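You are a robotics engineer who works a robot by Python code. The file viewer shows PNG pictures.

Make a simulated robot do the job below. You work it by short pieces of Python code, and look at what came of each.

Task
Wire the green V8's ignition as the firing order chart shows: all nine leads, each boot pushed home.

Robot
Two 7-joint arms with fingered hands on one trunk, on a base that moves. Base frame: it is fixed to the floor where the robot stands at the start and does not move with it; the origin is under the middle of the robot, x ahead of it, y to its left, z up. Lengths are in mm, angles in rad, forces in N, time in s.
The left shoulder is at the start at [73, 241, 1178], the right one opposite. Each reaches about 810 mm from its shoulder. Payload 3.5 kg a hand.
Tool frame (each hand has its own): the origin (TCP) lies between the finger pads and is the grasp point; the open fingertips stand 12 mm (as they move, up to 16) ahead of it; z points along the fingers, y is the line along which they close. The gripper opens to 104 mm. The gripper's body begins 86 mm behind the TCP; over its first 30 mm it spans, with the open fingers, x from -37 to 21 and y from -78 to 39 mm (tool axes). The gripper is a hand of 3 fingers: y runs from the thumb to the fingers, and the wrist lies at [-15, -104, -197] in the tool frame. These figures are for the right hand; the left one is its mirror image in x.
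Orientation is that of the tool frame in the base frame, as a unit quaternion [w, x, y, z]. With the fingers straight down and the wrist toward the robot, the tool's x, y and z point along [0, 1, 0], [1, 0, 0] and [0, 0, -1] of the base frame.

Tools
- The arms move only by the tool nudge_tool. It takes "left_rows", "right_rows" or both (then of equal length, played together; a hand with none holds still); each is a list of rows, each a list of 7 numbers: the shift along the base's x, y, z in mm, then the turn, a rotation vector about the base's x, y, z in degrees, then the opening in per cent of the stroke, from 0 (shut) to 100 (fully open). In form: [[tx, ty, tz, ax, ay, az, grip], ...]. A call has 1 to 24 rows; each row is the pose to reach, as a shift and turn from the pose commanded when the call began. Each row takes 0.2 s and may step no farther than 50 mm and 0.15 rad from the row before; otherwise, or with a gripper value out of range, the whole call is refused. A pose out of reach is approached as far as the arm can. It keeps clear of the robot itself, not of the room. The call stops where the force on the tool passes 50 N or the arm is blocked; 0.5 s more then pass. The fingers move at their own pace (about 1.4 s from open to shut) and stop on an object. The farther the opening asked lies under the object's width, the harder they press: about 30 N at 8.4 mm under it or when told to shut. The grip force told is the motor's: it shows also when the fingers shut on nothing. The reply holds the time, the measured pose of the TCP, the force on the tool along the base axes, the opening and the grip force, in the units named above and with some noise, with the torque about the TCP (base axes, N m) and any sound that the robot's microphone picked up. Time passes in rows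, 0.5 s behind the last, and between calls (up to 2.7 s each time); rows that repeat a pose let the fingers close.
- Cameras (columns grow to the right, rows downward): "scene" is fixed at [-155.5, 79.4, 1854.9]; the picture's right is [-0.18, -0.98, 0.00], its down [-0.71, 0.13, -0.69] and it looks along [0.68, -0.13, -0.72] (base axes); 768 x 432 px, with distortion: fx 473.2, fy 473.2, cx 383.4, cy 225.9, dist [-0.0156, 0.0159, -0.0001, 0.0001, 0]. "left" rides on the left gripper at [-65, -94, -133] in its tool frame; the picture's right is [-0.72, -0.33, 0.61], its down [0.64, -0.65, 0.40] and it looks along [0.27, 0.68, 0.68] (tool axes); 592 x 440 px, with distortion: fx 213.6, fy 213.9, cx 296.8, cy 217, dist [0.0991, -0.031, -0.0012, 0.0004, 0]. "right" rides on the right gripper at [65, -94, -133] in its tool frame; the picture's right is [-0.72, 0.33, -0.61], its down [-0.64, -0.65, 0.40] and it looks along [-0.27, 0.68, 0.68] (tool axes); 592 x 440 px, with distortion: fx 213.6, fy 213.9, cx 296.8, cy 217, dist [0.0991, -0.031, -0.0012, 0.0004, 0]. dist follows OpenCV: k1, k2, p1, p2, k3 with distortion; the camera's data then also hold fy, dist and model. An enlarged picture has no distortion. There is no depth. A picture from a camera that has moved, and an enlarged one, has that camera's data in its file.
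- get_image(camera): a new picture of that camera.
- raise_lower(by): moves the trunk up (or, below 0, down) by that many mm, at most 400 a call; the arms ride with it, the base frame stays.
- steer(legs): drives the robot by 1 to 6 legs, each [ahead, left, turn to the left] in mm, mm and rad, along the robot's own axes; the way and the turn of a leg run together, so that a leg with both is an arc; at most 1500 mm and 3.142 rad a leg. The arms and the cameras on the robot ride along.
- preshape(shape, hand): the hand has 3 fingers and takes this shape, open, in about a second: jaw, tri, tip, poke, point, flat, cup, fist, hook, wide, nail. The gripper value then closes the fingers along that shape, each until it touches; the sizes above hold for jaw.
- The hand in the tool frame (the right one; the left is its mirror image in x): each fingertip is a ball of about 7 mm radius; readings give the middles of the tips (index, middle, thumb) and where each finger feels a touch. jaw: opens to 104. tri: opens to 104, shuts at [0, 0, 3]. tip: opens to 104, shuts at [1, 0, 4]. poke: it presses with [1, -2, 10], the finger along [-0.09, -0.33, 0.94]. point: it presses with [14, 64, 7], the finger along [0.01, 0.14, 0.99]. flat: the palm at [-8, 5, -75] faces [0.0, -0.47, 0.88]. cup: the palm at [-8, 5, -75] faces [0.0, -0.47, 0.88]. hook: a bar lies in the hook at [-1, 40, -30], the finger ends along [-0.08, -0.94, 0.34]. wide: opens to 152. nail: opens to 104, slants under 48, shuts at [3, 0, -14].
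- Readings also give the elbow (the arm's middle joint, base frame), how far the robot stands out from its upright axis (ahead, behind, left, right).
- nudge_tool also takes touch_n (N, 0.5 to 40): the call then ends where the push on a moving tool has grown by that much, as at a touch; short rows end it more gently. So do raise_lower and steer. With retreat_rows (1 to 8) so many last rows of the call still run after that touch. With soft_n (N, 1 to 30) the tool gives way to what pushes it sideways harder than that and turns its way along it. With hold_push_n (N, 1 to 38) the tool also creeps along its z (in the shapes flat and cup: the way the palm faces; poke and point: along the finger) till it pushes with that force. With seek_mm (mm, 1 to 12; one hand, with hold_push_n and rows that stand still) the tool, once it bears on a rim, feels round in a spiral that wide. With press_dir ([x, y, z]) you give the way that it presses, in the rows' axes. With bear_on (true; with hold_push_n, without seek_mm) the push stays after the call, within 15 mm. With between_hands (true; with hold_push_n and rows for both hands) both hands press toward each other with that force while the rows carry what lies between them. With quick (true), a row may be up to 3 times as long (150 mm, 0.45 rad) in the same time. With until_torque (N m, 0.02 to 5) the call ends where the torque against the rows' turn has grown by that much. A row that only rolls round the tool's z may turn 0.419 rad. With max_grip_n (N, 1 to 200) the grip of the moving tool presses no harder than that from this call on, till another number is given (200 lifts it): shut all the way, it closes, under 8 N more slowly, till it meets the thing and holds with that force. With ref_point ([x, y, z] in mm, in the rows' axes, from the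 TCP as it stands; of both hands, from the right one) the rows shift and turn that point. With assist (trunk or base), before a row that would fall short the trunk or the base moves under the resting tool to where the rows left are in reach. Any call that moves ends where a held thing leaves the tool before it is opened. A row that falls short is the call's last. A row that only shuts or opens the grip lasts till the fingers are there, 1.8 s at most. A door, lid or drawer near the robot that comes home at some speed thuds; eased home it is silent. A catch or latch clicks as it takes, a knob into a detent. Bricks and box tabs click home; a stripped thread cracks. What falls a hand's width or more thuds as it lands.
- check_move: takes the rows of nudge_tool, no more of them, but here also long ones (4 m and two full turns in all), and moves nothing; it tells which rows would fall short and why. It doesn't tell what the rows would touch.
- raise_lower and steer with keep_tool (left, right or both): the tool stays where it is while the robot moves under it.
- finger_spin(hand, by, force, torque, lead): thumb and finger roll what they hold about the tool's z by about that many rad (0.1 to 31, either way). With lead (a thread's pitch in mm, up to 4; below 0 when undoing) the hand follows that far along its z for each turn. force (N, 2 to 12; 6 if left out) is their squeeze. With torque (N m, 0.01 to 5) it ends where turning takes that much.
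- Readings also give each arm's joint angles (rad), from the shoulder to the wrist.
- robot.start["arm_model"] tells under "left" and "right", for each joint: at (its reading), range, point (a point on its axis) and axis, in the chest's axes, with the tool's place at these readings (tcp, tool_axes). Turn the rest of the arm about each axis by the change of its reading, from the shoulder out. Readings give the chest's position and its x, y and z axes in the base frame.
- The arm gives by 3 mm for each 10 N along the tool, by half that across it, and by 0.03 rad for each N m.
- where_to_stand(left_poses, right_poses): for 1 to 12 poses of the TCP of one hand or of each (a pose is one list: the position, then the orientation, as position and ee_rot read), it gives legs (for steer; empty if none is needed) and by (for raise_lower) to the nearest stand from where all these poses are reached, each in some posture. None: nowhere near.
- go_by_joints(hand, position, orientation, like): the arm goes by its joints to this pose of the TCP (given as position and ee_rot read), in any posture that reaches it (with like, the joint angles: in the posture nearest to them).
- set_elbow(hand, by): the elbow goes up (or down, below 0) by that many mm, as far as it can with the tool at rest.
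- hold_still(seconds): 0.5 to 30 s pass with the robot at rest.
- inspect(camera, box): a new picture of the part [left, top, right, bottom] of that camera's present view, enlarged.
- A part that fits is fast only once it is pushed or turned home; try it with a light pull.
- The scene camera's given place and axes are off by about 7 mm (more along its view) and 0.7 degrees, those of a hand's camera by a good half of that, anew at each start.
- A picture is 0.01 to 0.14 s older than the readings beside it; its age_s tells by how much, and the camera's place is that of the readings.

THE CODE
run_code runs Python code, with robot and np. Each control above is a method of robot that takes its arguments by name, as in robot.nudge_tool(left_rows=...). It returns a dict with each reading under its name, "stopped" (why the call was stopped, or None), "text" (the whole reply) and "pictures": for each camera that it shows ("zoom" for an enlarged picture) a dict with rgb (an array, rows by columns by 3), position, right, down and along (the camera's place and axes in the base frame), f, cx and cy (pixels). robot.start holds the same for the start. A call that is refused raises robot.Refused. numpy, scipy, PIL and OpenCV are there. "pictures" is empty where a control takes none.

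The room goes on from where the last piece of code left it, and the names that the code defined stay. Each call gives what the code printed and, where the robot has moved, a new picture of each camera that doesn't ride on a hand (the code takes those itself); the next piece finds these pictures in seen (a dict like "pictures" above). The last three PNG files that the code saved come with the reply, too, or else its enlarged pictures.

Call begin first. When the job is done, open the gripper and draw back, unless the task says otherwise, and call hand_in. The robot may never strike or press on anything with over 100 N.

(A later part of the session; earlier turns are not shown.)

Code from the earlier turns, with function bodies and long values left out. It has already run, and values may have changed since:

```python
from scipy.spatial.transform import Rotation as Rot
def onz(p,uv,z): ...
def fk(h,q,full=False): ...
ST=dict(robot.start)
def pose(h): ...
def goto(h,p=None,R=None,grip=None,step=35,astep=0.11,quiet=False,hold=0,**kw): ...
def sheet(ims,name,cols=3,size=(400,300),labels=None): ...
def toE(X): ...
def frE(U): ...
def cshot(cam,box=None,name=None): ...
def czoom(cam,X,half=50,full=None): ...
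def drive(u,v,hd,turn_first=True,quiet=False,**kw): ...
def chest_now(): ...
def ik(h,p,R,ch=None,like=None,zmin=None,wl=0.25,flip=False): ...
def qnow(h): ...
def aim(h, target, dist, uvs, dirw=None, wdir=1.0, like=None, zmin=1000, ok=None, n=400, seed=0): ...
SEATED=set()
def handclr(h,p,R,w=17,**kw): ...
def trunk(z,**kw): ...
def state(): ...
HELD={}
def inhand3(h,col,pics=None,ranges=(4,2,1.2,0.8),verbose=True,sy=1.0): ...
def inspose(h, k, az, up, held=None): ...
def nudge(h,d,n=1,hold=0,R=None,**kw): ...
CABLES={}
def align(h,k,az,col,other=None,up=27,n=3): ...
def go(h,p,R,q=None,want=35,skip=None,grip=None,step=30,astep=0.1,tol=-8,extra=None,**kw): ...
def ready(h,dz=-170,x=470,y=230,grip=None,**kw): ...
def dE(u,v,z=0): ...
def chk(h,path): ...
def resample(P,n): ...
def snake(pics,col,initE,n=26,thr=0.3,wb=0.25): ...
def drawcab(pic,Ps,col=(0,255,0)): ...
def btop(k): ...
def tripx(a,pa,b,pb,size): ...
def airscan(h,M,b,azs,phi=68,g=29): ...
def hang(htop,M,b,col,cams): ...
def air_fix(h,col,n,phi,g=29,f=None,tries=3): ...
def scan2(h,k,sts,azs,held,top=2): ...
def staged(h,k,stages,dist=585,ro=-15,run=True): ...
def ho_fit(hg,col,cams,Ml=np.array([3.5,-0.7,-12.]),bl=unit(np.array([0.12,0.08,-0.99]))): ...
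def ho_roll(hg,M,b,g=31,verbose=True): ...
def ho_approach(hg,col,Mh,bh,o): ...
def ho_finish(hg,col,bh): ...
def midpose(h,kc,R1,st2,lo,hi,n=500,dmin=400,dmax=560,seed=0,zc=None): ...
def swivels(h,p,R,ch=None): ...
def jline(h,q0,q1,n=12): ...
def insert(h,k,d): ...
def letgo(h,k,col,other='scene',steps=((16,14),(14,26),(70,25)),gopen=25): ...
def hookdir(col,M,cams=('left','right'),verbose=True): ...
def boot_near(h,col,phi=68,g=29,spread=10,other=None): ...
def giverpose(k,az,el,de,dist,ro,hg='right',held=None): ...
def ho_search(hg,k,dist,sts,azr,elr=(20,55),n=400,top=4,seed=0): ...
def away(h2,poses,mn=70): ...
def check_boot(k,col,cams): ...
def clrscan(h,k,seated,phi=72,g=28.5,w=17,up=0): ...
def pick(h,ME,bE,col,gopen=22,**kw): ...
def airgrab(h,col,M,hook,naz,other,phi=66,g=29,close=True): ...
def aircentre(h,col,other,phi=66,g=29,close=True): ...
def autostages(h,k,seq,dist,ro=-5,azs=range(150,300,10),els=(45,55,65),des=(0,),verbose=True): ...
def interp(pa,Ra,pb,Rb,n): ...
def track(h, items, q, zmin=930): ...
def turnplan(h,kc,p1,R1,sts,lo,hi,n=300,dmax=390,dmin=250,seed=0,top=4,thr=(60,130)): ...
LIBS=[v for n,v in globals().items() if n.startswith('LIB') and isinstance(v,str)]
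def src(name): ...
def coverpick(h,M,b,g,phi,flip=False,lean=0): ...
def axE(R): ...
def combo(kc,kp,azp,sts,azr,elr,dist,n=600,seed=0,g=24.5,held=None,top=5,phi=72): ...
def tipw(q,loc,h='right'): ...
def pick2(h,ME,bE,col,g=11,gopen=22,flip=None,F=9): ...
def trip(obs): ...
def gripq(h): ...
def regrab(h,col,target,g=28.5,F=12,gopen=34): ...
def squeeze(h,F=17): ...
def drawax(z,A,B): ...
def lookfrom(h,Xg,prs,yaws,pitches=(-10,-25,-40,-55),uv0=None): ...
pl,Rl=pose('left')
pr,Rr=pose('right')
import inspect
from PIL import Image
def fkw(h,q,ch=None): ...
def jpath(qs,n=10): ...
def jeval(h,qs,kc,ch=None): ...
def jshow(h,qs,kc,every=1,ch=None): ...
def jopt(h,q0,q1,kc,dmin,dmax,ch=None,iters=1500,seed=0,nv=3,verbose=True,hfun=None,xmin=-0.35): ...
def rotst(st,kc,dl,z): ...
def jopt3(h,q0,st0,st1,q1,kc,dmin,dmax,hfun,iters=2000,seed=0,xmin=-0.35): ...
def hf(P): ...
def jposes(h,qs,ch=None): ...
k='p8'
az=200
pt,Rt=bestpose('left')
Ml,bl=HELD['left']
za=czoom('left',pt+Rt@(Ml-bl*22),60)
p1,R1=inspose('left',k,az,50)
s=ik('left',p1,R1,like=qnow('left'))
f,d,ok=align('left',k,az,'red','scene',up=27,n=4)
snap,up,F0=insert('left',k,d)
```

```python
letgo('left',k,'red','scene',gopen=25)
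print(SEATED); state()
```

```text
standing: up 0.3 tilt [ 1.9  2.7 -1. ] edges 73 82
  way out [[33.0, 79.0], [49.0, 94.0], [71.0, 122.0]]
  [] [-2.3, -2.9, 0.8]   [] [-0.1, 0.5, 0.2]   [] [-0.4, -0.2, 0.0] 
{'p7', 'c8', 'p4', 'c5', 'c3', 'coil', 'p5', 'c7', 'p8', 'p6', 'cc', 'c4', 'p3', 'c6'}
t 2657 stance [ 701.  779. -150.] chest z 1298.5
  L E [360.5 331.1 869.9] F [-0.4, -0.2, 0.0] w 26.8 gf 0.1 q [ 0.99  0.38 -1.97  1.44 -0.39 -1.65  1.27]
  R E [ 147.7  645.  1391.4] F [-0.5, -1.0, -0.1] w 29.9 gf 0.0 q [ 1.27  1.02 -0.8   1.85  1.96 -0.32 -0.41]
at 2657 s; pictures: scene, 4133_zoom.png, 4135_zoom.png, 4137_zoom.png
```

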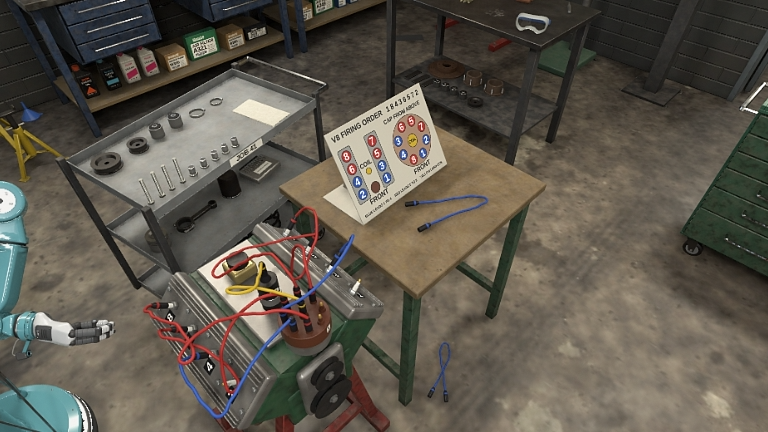

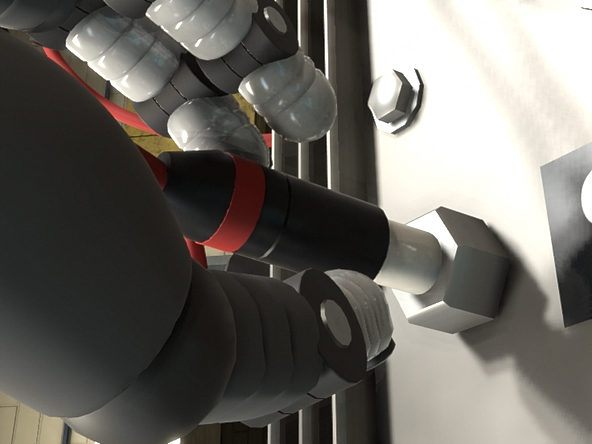

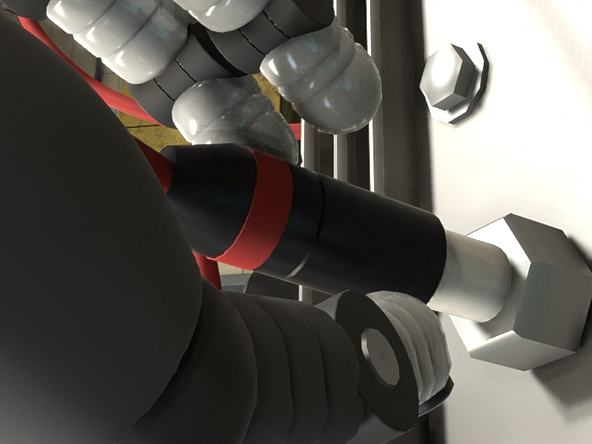

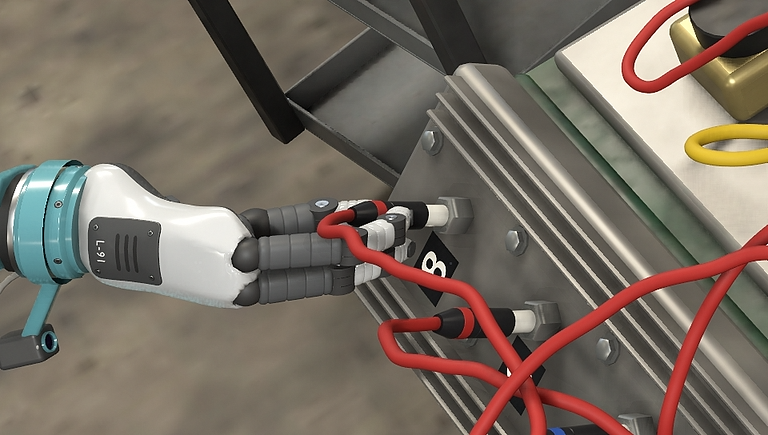

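```python
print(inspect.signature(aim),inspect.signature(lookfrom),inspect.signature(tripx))
picA=robot.get_image(camera='left')['pictures']['left']
goto('left',frE([360,420,1000]),pose('left')[1],quiet=True)
picB=robot.get_image(camera='left')['pictures']['left']
zB=czoom('left',frE([150,200,930]),420)
zS=czoom('scene',frE([150,150,950]),460)
state()
```

```text
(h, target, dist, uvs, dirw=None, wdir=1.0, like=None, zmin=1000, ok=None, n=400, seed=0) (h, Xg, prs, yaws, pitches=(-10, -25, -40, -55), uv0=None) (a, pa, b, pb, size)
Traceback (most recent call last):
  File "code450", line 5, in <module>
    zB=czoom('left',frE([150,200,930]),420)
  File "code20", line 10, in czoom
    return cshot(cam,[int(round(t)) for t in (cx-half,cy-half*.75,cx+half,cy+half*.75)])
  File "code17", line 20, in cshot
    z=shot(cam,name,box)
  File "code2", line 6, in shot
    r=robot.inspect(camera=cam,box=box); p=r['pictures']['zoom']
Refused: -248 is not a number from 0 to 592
at 2658 s; pictures: scene
```

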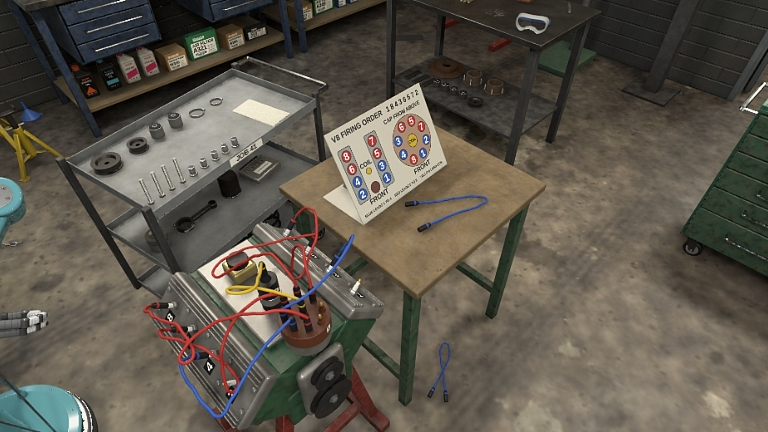

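```python
print(src('czoom')); print(src('cshot'))
picB=cshot('left',None) if False else robot.get_image(camera='left')['pictures']['left']
Image.fromarray(picB['rgb']).save('a.png')
zS=cshot('scene',[130,240,390,435])
picR=robot.get_image(camera='right')['pictures']['right']; Image.fromarray(picR['rgb']).save('b.png')
Image.fromarray(zS['rgb']).save('c.png')
```

```text
None
None
Traceback (most recent call last):
  File "code451", line 4, in <module>
    zS=cshot('scene',[130,240,390,435])
  File "code17", line 20, in cshot
    z=shot(cam,name,box)
  File "code2", line 6, in shot
    r=robot.inspect(camera=cam,box=box); p=r['pictures']['zoom']
Refused: 435 is not a number from 0 to 432
at 2658 s; pictures: a.png
```

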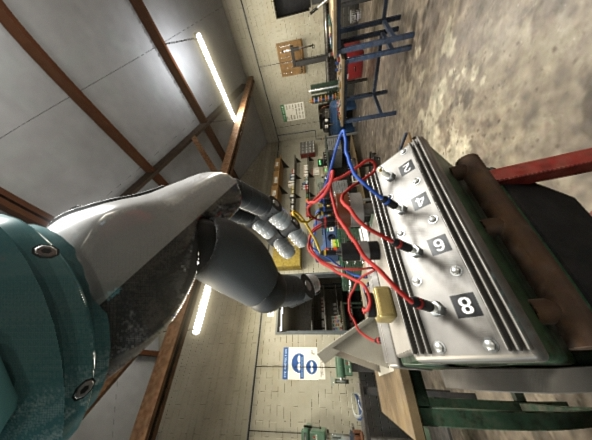

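```python
CABLES['8']=np.array([frE(x) for x in resample(np.array([(-40,16,997),(-10,50,1040),(60,120,1040),(130,200,1000),(130,260,990),(200,250,960),(290,260,920),(340,255,900),(345,228,866)],float),40)])
CABLES.pop('up',None)
ready('left',dz=-70,x=440,y=300); ready('right',dz=-70,x=440,y=300)
drive(150,800,-100,turn_first=False)
state()
pl=robot.get_image(camera='left')['pictures']['left']; Image.fromarray(pl['rgb']).save('a.png')
pr=robot.get_image(camera='right')['pictures']['right']; Image.fromarray(pr['rgb']).save('b.png')
```

```text
Traceback (most recent call last):
  File "code452", line 3, in <module>
    ready('left',dz=-70,x=440,y=300); ready('right',dz=-70,x=440,y=300)
    ~~~~~^^^^^^^^^^^^^^^^^^^^^^^^^^^
TypeError: jpath() takes from 1 to 2 positional arguments but 6 were given
at 2658 s; pictures: none, as the robot has not moved
```

```python
jlin=jpath
import dis
print(src('go')); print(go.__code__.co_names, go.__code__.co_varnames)
users=[n for n,fn in globals().items() if hasattr(fn,'__code__') and any(x in fn.__code__.co_names for x in ('jpath','fkw','jshow','jeval','jopt','hf','jposes','rotst'))]
print(users)
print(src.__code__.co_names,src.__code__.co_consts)
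```

```text
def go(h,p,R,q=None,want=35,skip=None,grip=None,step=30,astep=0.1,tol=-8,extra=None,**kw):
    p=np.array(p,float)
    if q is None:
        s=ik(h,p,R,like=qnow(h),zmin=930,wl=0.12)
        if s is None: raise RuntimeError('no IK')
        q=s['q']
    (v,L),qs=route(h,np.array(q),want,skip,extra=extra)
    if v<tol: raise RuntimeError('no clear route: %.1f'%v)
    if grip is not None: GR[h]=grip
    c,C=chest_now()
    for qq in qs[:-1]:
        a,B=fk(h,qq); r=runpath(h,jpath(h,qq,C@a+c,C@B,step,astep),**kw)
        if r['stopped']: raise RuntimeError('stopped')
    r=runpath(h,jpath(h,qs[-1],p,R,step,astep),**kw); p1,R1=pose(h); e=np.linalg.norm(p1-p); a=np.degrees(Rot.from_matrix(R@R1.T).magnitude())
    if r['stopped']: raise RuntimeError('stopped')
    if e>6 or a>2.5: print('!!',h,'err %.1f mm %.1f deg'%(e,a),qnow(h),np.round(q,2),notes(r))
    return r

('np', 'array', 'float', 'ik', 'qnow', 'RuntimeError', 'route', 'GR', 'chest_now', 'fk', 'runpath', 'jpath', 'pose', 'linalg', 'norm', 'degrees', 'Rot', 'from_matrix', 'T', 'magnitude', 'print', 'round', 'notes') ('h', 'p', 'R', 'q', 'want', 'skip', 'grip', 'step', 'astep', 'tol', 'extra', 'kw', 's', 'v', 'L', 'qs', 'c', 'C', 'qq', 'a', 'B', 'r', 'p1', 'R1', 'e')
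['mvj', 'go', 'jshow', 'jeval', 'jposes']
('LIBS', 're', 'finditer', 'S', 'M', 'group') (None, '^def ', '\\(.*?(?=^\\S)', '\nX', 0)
at 2658 s; pictures: none, as the robot has not moved
```

```python
print(src('jpath')); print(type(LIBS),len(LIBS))
```

```text
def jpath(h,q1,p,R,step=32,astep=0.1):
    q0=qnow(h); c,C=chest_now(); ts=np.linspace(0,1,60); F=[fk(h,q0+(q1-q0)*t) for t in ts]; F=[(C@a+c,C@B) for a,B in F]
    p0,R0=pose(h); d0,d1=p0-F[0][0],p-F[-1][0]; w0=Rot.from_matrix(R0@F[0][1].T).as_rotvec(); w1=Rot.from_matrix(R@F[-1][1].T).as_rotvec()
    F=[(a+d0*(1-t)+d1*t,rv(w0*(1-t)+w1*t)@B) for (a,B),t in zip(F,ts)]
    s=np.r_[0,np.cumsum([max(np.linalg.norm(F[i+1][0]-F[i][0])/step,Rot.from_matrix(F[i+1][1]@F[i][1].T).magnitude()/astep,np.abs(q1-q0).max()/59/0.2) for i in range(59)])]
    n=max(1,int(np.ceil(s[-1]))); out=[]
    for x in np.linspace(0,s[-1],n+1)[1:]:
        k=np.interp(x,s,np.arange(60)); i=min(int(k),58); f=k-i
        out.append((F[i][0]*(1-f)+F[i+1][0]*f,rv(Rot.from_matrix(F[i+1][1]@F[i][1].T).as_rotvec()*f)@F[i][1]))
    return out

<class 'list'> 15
at 2658 s; pictures: none, as the robot has not moved
```

```python
exec(src('jpath'))
# redefine my new planners with the renamed interpolator
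import types
def _rebind(fn):
    def fix(c):
        return c.replace(co_names=tuple('jlin' if n=='jpath' else n for n in c.co_names),co_consts=tuple(fix(x) if isinstance(x,types.CodeType) else x for x in c.co_consts))
    fn.__code__=fix(fn.__code__)
for fn in (jopt,jopt3,jshow,jeval,jposes): _rebind(fn)
print([n for n in ('fkw','jshow','jeval','jopt','hf','jposes','rotst','jlin','PL','QV') if src(n)])
ready('left',dz=-70,x=440,y=300); ready('right',dz=-70,x=440,y=300)
drive(150,800,-100,turn_first=False)
state()
pl=robot.get_image(camera='left')['pictures']['left']; Image.fromarray(pl['rgb']).save('a.png')
pr=robot.get_image(camera='right')['pictures']['right']; Image.fromarray(pr['rgb']).save('b.png')
```

```text
[]
!! stopped stopped in row 9 (right hand): the arm was blocked (forearm on something outside); the commanded pose is now the measured one
Traceback (most recent call last):
  File "code455", line 10, in <module>
    ready('left',dz=-70,x=440,y=300); ready('right',dz=-70,x=440,y=300)
                                      ~~~~~^^^^^^^^^^^^^^^^^^^^^^^^^^^^
RuntimeError: stopped
at 2665 s; hardest press of base, trunk or arm so far: 54 N; pictures: scene
```

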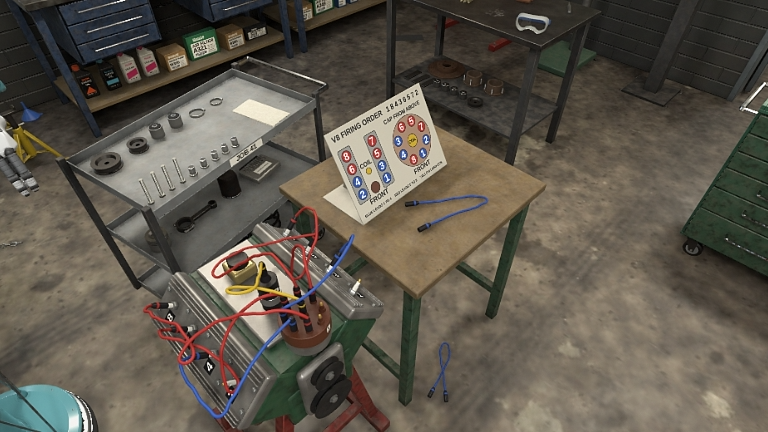

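```python
state(); print('elbow',toE(np.array(ST['right_elbow'])).round(0)); x=fk('right',qnow('right')); c,C=chest_now()
print(np.array([toE(c+C@p) for p in x[2]]).round(0))
print(axE(pose('right')[1]))
pl=robot.get_image(camera='left')['pictures']['left']; Image.fromarray(pl['rgb']).resize((1184,880)).save('a.png')
pr=robot.get_image(camera='right')['pictures']['right']; Image.fromarray(pr['rgb']).resize((1184,880)).save('b.png')
print(toE(np.array(pr['position'])),toE(np.array(pl['position'])))
```

```text
t 2665 stance [ 700.  777. -150.] chest z 1299.6
  L E [ 470.1  299.6 1227.4] F [0.1, -0.2, -0.2] w 26.8 gf 0.0 q [ 1.05  1.44 -0.58  2.22  1.44 -1.08  0.38]
  R E [ 160.7  754.9 1254.8] F [-0.1, -0.6, 0.4] w 29.9 gf 0.0 q [ 1.38  1.35 -0.97  2.08  1.63 -0.81  0.14]
elbow [ 321. 1170. 1290.]
Traceback (most recent call last):
  File "code456", line 2, in <module>
    print(np.array([toE(c+C@p) for p in x[2]]).round(0))
                                        ~^^^
IndexError: tuple index out of range
at 2665 s; hardest press of base, trunk or arm so far: 54 N; pictures: none, as the robot has not moved
```

```python
x=fk('right',qnow('right'),True); c,C=chest_now()
print(np.array([toE(c+C@p) for p in x[2]]).round(0))
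print(axE(pose('right')[1]))
pl=robot.get_image(camera='left')['pictures']['left']; Image.fromarray(pl['rgb']).resize((1184,880)).save('a.png')
pr=robot.get_image(camera='right')['pictures']['right']; Image.fromarray(pr['rgb']).resize((1184,880)).save('b.png')
print(toE(np.array(pr['position'])),toE(np.array(pl['position'])))
print('scene cam',toE(np.array([-155.5,79.4,1854.9])))
print({k:v for k,v in ST.items() if 'stand' in k or 'out' in k})
```

```text
[[ 577.  906. 1298.]
 [ 543.  964. 1298.]
 [ 483. 1031. 1293.]
 [ 321. 1170. 1291.]
 [ 268. 1100. 1324.]
 [ 211.  930. 1385.]
 [ 193.  885. 1360.]]
[[0.92, -0.4, 0.06], [-0.38, -0.81, 0.44], [-0.13, -0.42, -0.9]]
[ 271.707  861.529 1336.1  ] [ 588.32   376.233 1331.   ]
scene cam [-564.041  312.084 1854.9  ]
{'stands out': [514.0, 240.0, 607.0, 599.0], "left joints allow a turn about the tool's z of": [3.316, -2.443], "right joints allow a turn about the tool's z of": [2.618, -3.142], 'left hand out of reach, approached as far as the arm can': 'row 4 (row 4: joint 4 at its end (1 is at the shoulder); short by 11.0 mm and 0.0 rad)', 'right hand out of reach, approached as far as the arm can': 'row 1'}
at 2665 s; hardest press of base, trunk or arm so far: 54 N; pictures: a.png, b.png
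```

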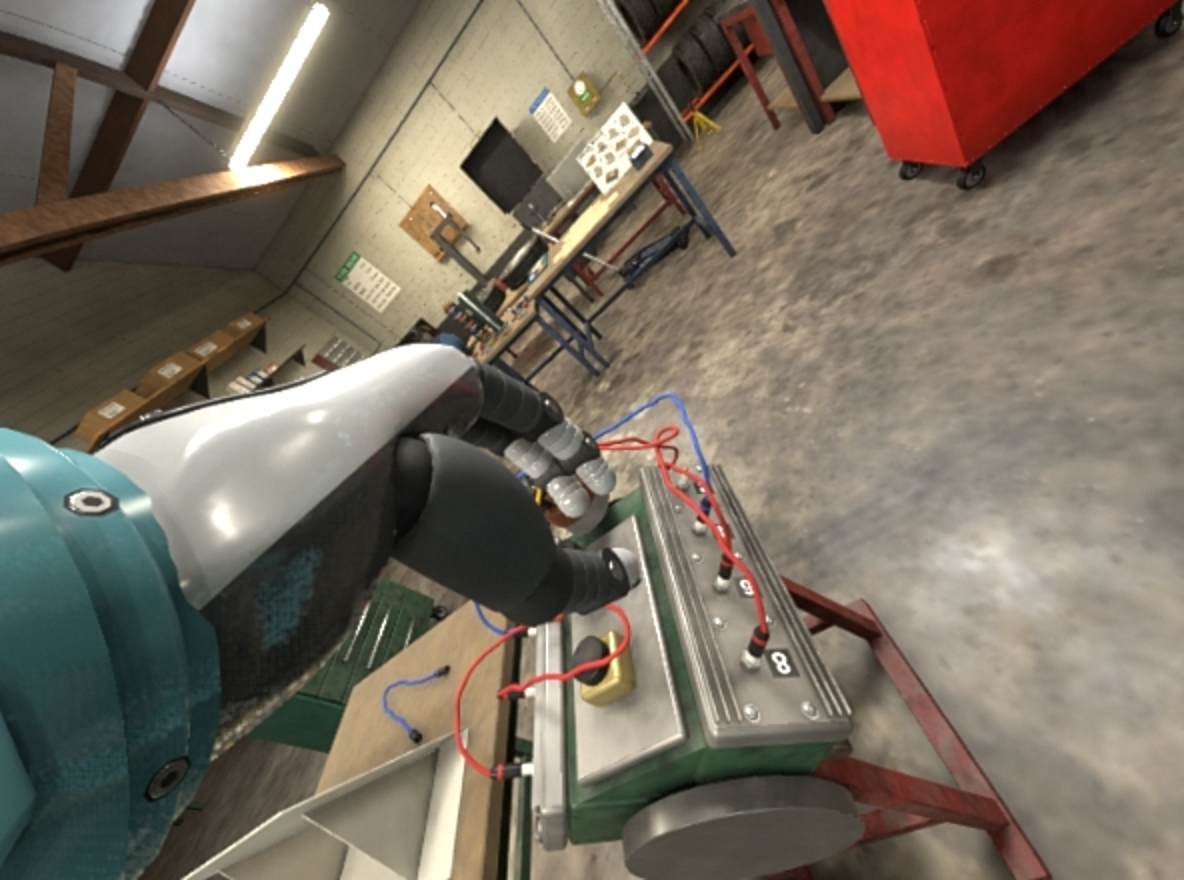

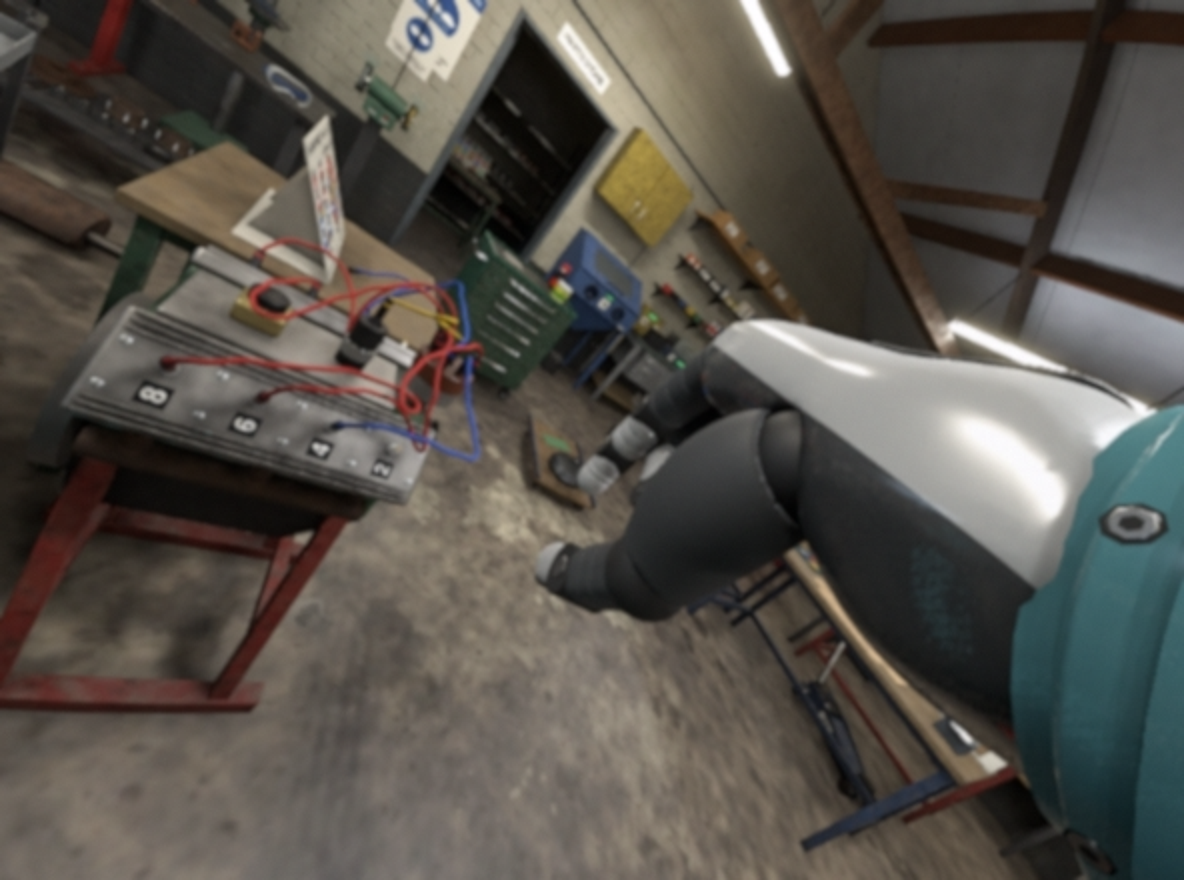

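```python
r=nudge('right',dE(-20,-70,20),n=4)
print(r['stopped'],toE(np.array(ST['right_elbow'])).round(0))
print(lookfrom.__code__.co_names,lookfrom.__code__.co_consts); print(src('aim'))
```

```text
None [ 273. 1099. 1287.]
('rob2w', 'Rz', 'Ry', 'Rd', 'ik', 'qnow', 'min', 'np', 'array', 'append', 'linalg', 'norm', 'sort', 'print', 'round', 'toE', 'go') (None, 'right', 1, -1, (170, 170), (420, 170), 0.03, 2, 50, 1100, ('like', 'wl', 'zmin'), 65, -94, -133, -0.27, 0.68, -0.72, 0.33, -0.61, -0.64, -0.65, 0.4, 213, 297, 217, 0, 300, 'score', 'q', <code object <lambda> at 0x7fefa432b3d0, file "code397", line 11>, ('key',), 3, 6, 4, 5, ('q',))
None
at 2667 s; hardest press of base, trunk or arm so far: 54 N; pictures: scene
```

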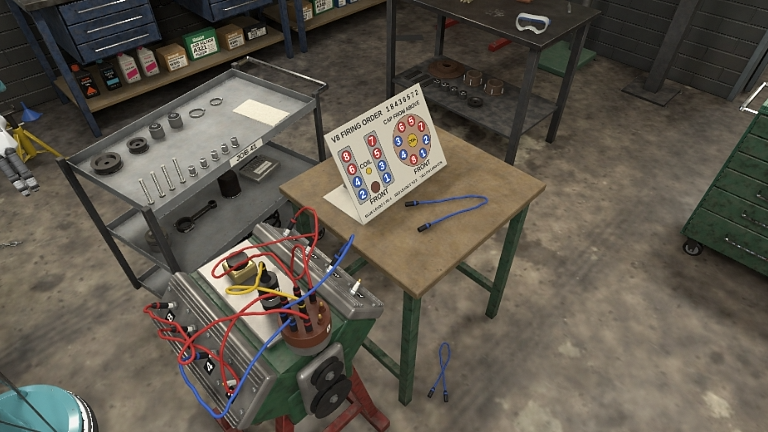

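```python
Xg=frE([280,1230,1250])
lookfrom('left',Xg,[(x,y,z) for x in (400,480,560) for y in (100,200,300) for z in (1150,1250,1350)],range(-130,-20,15),pitches=(-25,-40,-55,-70,-85))
state()
pl=robot.get_image(camera='left')['pictures']['left']; Image.fromarray(pl['rgb']).resize((1184,880)).save('a.png')
```

```text
[ -0.38 -85.   -55.  ] [423. 161.] [ 454.  403. 1250.]
t 2670 stance [ 700.  777. -150.] chest z 1298.5
  L E [ 453.8  402.9 1251.2] F [0.0, -0.2, -0.4] w 26.8 gf 0.2 q [ 0.57  0.99 -0.19  1.84  2.52 -1.15 -1.06]
  R E [ 140.5  685.4 1275.5] F [-0.3, -1.2, 0.5] w 29.9 gf 0.0 q [ 1.47  1.07 -0.98  1.91  1.46 -0.92  0.25]
at 2670 s; hardest press of base, trunk or arm so far: 54 N; pictures: scene, a.png
```

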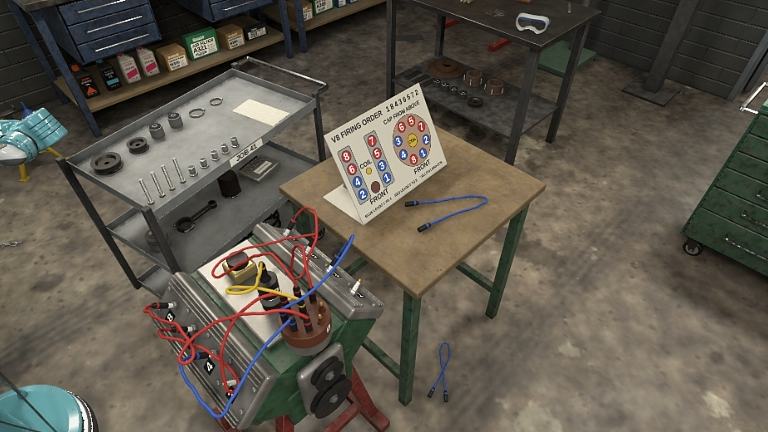

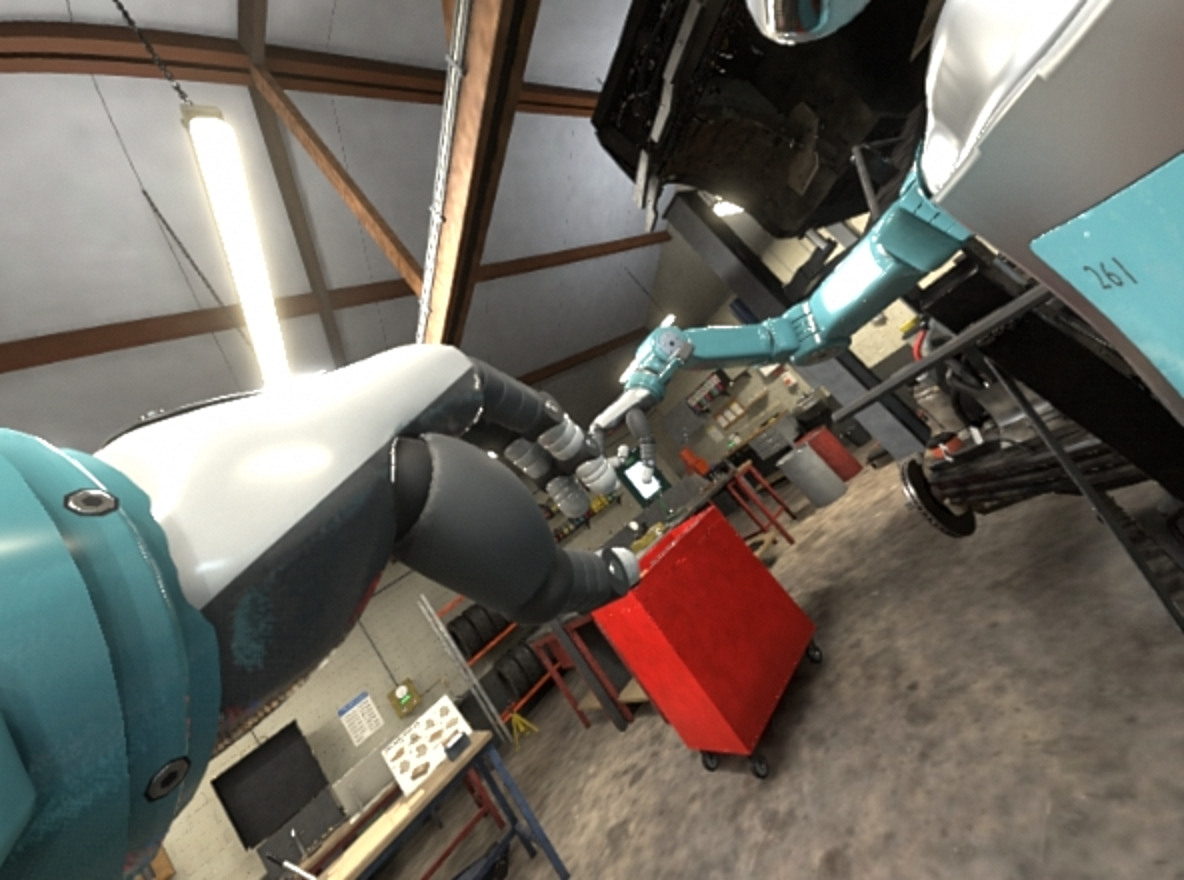

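```python
def elbows(): print('elbows',toE(np.array(ST['left_elbow'])).round(0),toE(np.array(ST['right_elbow'])).round(0))
ready('left',dz=-70,x=460,y=280); elbows()
drive(620,700,-130,turn_first=False); elbows()
drive(150,720,-95,turn_first=False); elbows()
state()
pl=robot.get_image(camera='left')['pictures']['left']; Image.fromarray(pl['rgb']).resize((1184,880)).save('a.png')
pr=robot.get_image(camera='right')['pictures']['right']; Image.fromarray(pr['rgb']).resize((1184,880)).save('b.png')
```

```text
elbows [ 837.  251. 1266.] [ 272. 1100. 1283.]
stance [ 619.671  700.808 -130.115] stop None t 2675.9 [('hardest press of base, trunk or arm so far', '54 N'), ('stops so far', 1)]
elbows [ 930.  250. 1264.] [ 111.  859. 1284.]
stance [143.755 725.92  -94.649] stop None t 2680.3 [('hardest press of base, trunk or arm so far', '54 N'), ('stops so far', 1)]
elbows [ 654.  538. 1266.] [-364.  558. 1284.]
t 2680 stance [144. 726. -95.] chest z 1297.5
  L E [ 389.1  243.7 1226.8] F [-0.3, -0.6, 0.4] w 26.8 gf 0.1 q [ 1.08  1.28 -0.57  2.17  1.36 -1.2   0.39]
  R E [ -97.1  211.7 1274.5] F [0.6, 1.2, -0.2] w 29.9 gf 0.0 q [ 1.47  1.07 -0.99  1.91  1.46 -0.92  0.25]
at 2680 s; hardest press of base, trunk or arm so far: 54 N; pictures: scene, a.png, b.png
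```

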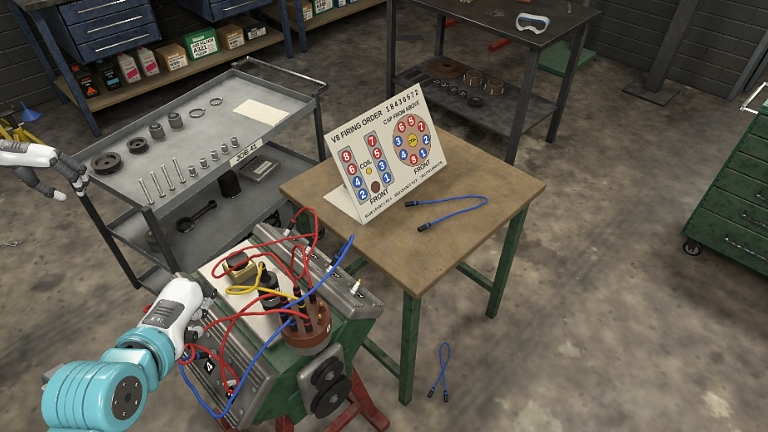

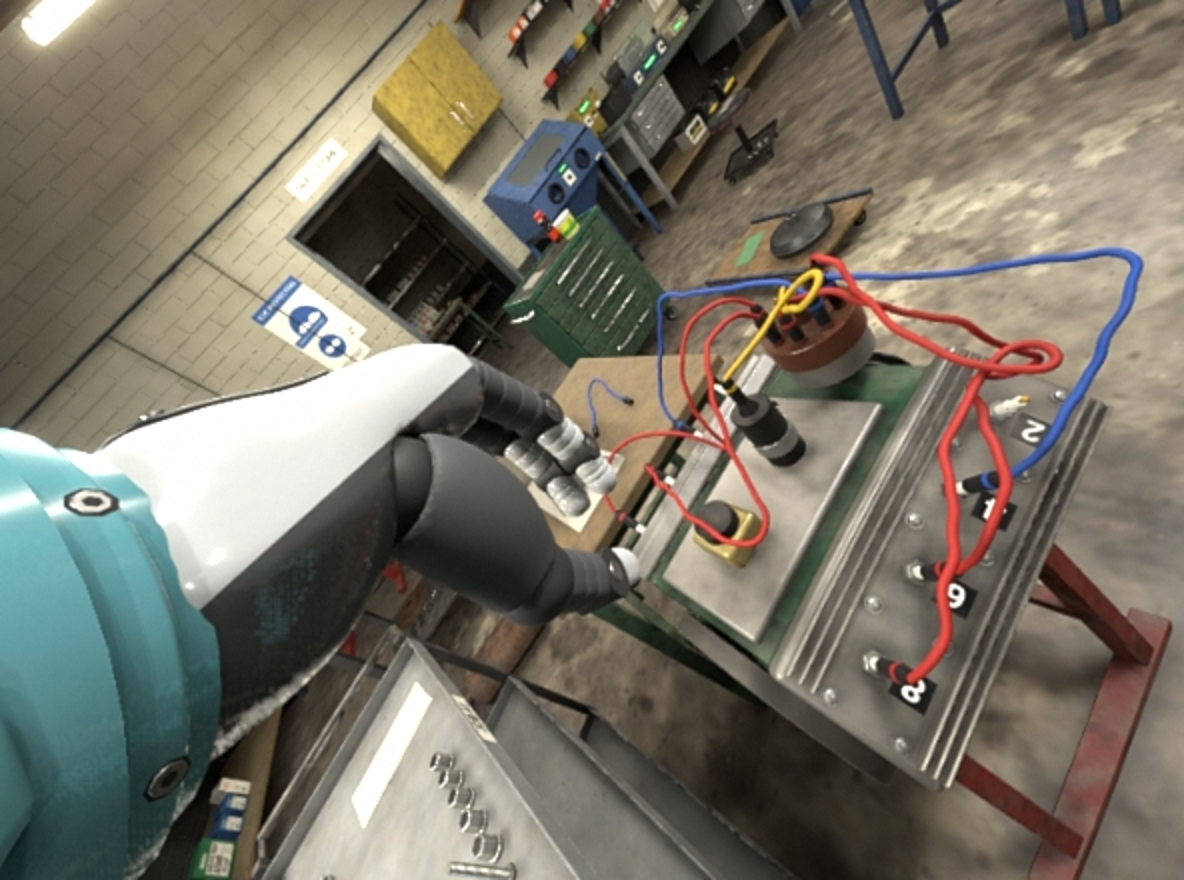

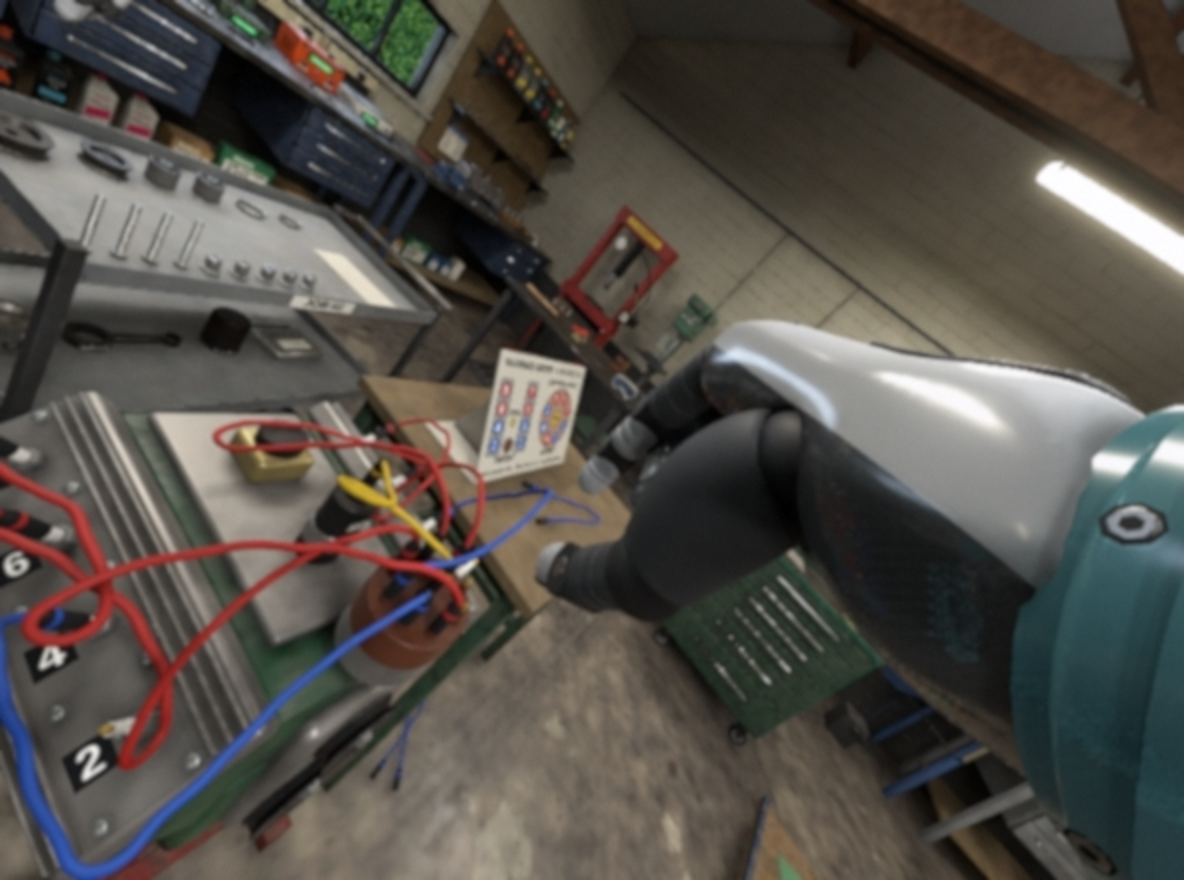

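```python
print(src('snake')); print(src('trip'))
X=trip([(pl,(1058/2,355/2)),(pr,(30/2,632/2))]); print(X)
X=trip([(pl,(1135/2,258/2)),(pr,(95/2,872/2))]); print(X)
```

```text
None
None
[416.466 393.923 951.93 ]
[300.364 316.144 908.74 ]
at 2680 s; hardest press of base, trunk or arm so far: 54 N; pictures: none, as the robot has not moved
```

```python
def tE(a,b): return toE(trip([(pl,(a[0]/2,a[1]/2)),(pr,(b[0]/2,b[1]/2))])).round(0)
print(tE((1058,355),(30,632)),tE((1135,258),(95,872)),tE((815,260),(460,595)),tE((985,372),(108,580)))
init8=[(-40,16,997),(-35,22,1015),(0,60,1030),(60,130,1020),(120,190,985),(170,240,965),(150,275,950),(125,250,945),(160,215,950),(230,235,945),(300,255,920),(340,250,890),(345,228,866)]
P8=snake([pl,pr],'red',np.array(init8,float),n=34)
print(type(P8),np.array(P8).shape if not isinstance(P8,tuple) else len(P8))
P8=np.array(P8[0] if isinstance(P8,tuple) else P8); print(P8[::3].round(0))
```

```text
[ 86. 255. 952.] [-54. 255. 909.] [-33.  16. 999.] [107. 218. 957.]
  cable length 598 [[-40, 16, 997], [-8, 52, 1018], [32, 93, 1018], [74, 139, 1001], [100, 193, 974], [137, 222, 963], [141, 232, 993], [146, 227, 979], [193, 214, 934], [245, 225, 904], [296, 232, 885], [345, 228, 866]]
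<class 'numpy.ndarray'> (34, 3)
[[ 445.  125.  997.]
 [ 451.  173. 1018.]
 [ 461.  230. 1018.]
 [ 471.  291. 1001.]
 [ 462.  351.  974.]
 [ 477.  395.  963.]
 [ 475.  406.  993.]
 [ 481.  405.  979.]
 [ 528.  420.  934.]
 [ 565.  458.  904.]
 [ 603.  492.  885.]
 [ 646.  516.  866.]]
at 2680 s; hardest press of base, trunk or arm so far: 54 N; pictures: none, as the robot has not moved
```

```python
l8=[(-40,16,997),(-33,18,1005),(-8,52,1018),(32,93,1018),(74,139,1001),(100,193,974),(112,235,958),(100,262,950),(80,255,950),(85,230,950),(120,212,948),(193,214,934),(245,228,915),(300,245,900),(338,248,888),(345,228,866)]
CABLES['8']=np.array([frE(x) for x in resample(np.array(l8,float),50)])
P4=snake([pl,pr],'blue',np.array([toE(x) for x in CABLES['4']]),n=30)
P6=snake([pl,pr],'red',np.array([toE(x) for x in CABLES['6']]),n=34)
ims=[]
for pic in (pl,pr):
    im=drawcab(pic,[P4,P6,CABLES['8']]); ims.append(im)
print(type(ims[0]))
for im,nm in zip(ims,'ab'):
    im=im if isinstance(im,Image.Image) else Image.fromarray(im)
    im.resize((1184,880)).save(nm+'.png')
```

```text
cable length 534 [[-16, 40, 997], [-14, 87, 973], [-19, 129, 959], [-34, 179, 943], [-51, 227, 924], [-53, 253, 899], [-2, 264, 912], [44, 275, 956], [90, 271, 955], [123, 255, 908]]
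  cable length 500 [[40, 16, 997], [51, 61, 1029], [41, 99, 1046], [60, 126, 1008], [53, 167, 969], [45, 190, 932], [52, 198, 913], [77, 198, 916], [117, 206, 915], [160, 229, 913], [204, 240, 896], [245, 228, 866]]
<class 'PIL.Image.Image'>
at 2680 s; hardest press of base, trunk or arm so far: 54 N; pictures: a.png, b.png
```

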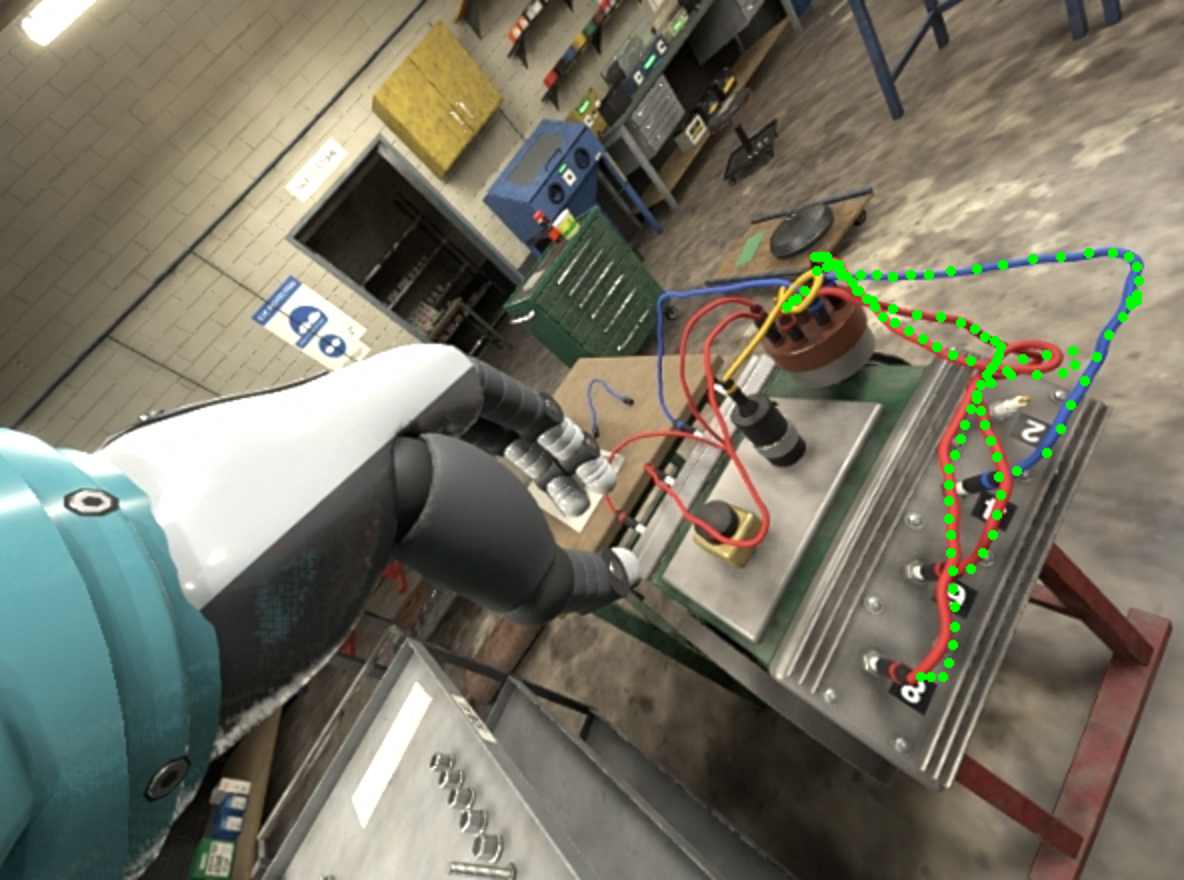

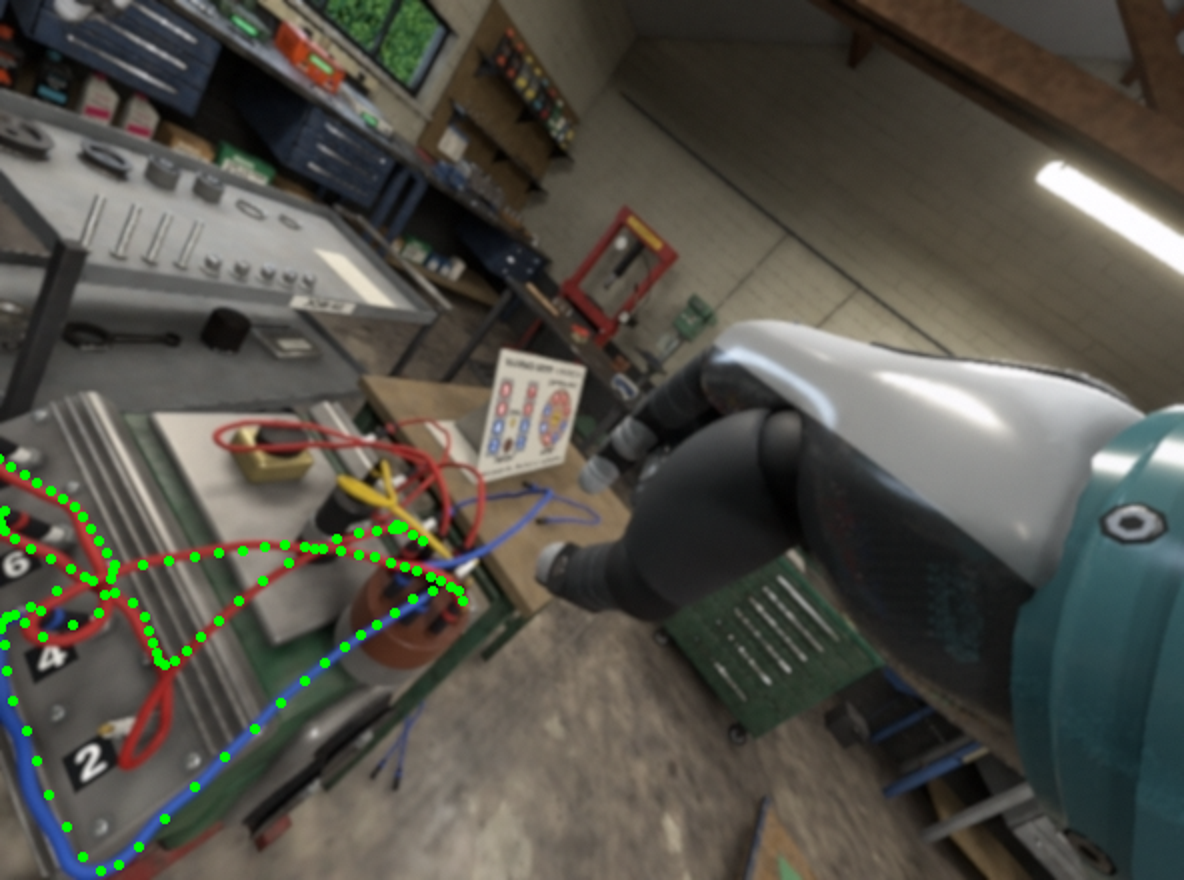

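```python
CABLES['4']=np.array([frE(x) for x in resample(np.array([(-16,40,997),(-14,87,975),(-19,129,959),(-34,179,943),(-51,227,924),(-54,255,909),(-2,266,912),(44,270,918),(90,266,912),(123,255,898),(140,240,874)],float),50)])
trunk(1465)
Xg=frE([-900,1300,900])
lookfrom('right',Xg,[(x,y,z) for x in (250,350,450) for y in (-250,-350,-450) for z in (1350,1450,1550)],range(-170,-20,15),pitches=(-10,-25,-40,-55,-70))
state(); elbows()
pr1=robot.get_image(camera='right')['pictures']['right']; Image.fromarray(pr1['rgb']).resize((1184,880)).save('a.png')
```

```text
* hardest press of base, trunk or arm so far 54 N
  * stops so far 1
[   0.1 -155.   -25. ] [186. 196.] [-325.  513. 1550.]
t 2692 stance [144. 726. -95.] chest z 1463.3
  L E [ 389.4  243.3 1395.1] F [-0.8, -0.4, -0.4] w 26.8 gf 0.1 q [ 0.96  1.14 -0.46  2.09  1.3  -1.31  0.33]
  R E [-323.8  514.4 1548.8] F [-0.5, -0.3, 0.2] w 29.9 gf 0.2 q [ 1.42  0.01  0.4   1.54 -2.44 -2.    0.5 ]
elbows [ 643.  531. 1406.] [-129.  421. 1439.]
at 2692 s; hardest press of base, trunk or arm so far: 54 N; pictures: scene, a.png
```

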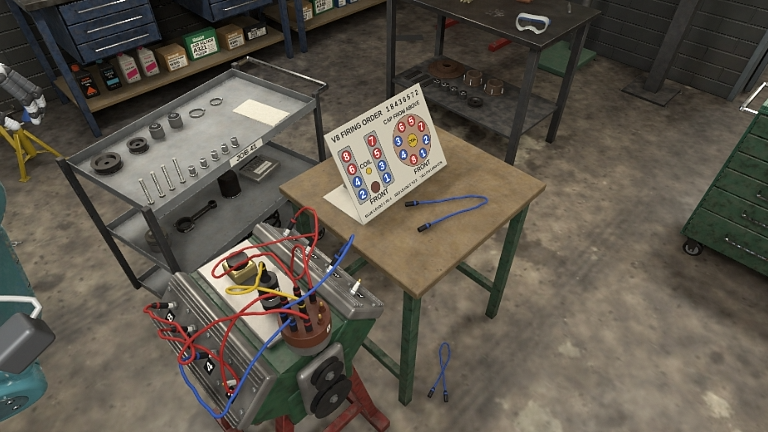

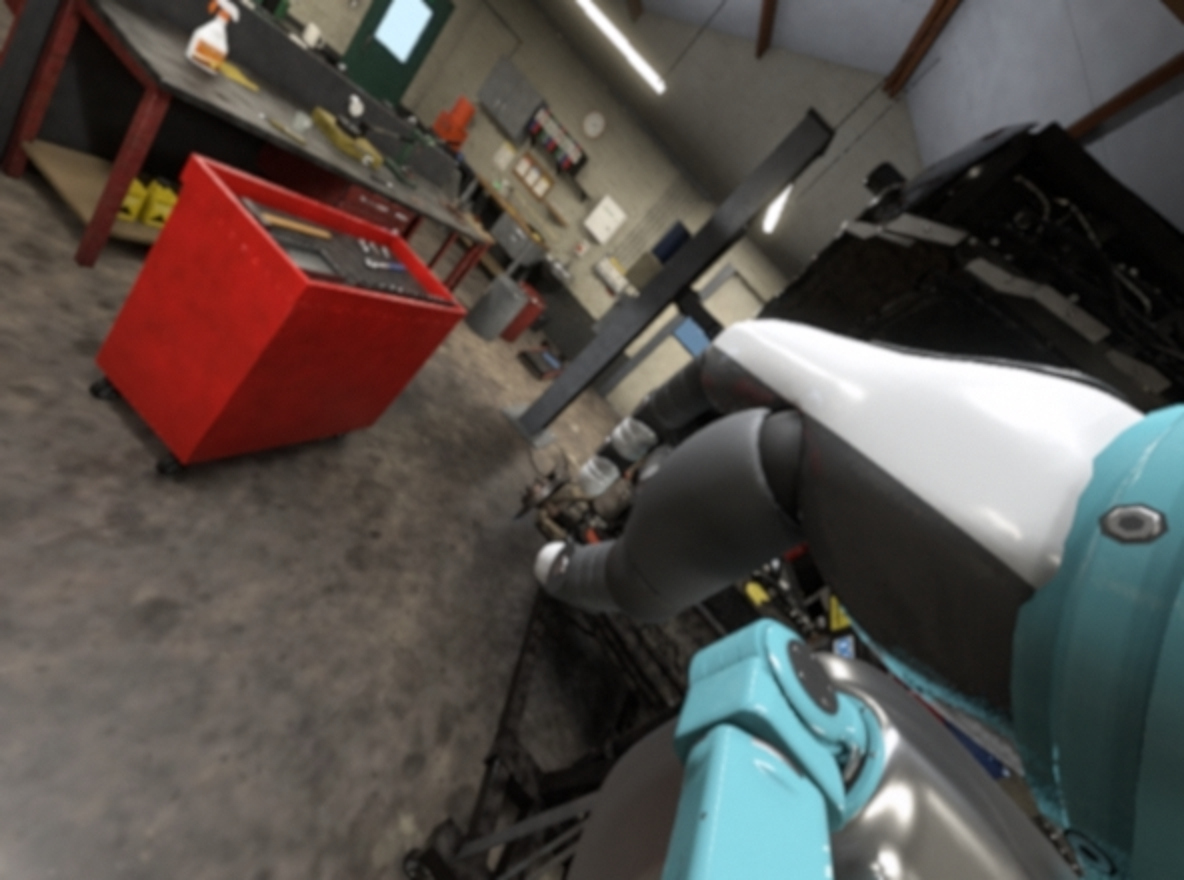

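```python
z=cshot('right',[85,65,245,185])
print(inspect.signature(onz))
for nm,px in (('caster1',(84,237)),('caster2',(50,198)),('caster3',(168,220)),('benchleg',(43,132)),('liftpost',(265,213)),('chassis',(207,437))):
    print(nm,toE(onz(pr1,px,0)).round(0))
```

```text
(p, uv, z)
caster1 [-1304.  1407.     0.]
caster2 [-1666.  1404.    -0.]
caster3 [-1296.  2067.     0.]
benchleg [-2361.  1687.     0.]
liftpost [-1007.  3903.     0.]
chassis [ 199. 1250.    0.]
at 2692 s; hardest press of base, trunk or arm so far: 54 N; pictures: 4169_zoom.png
```

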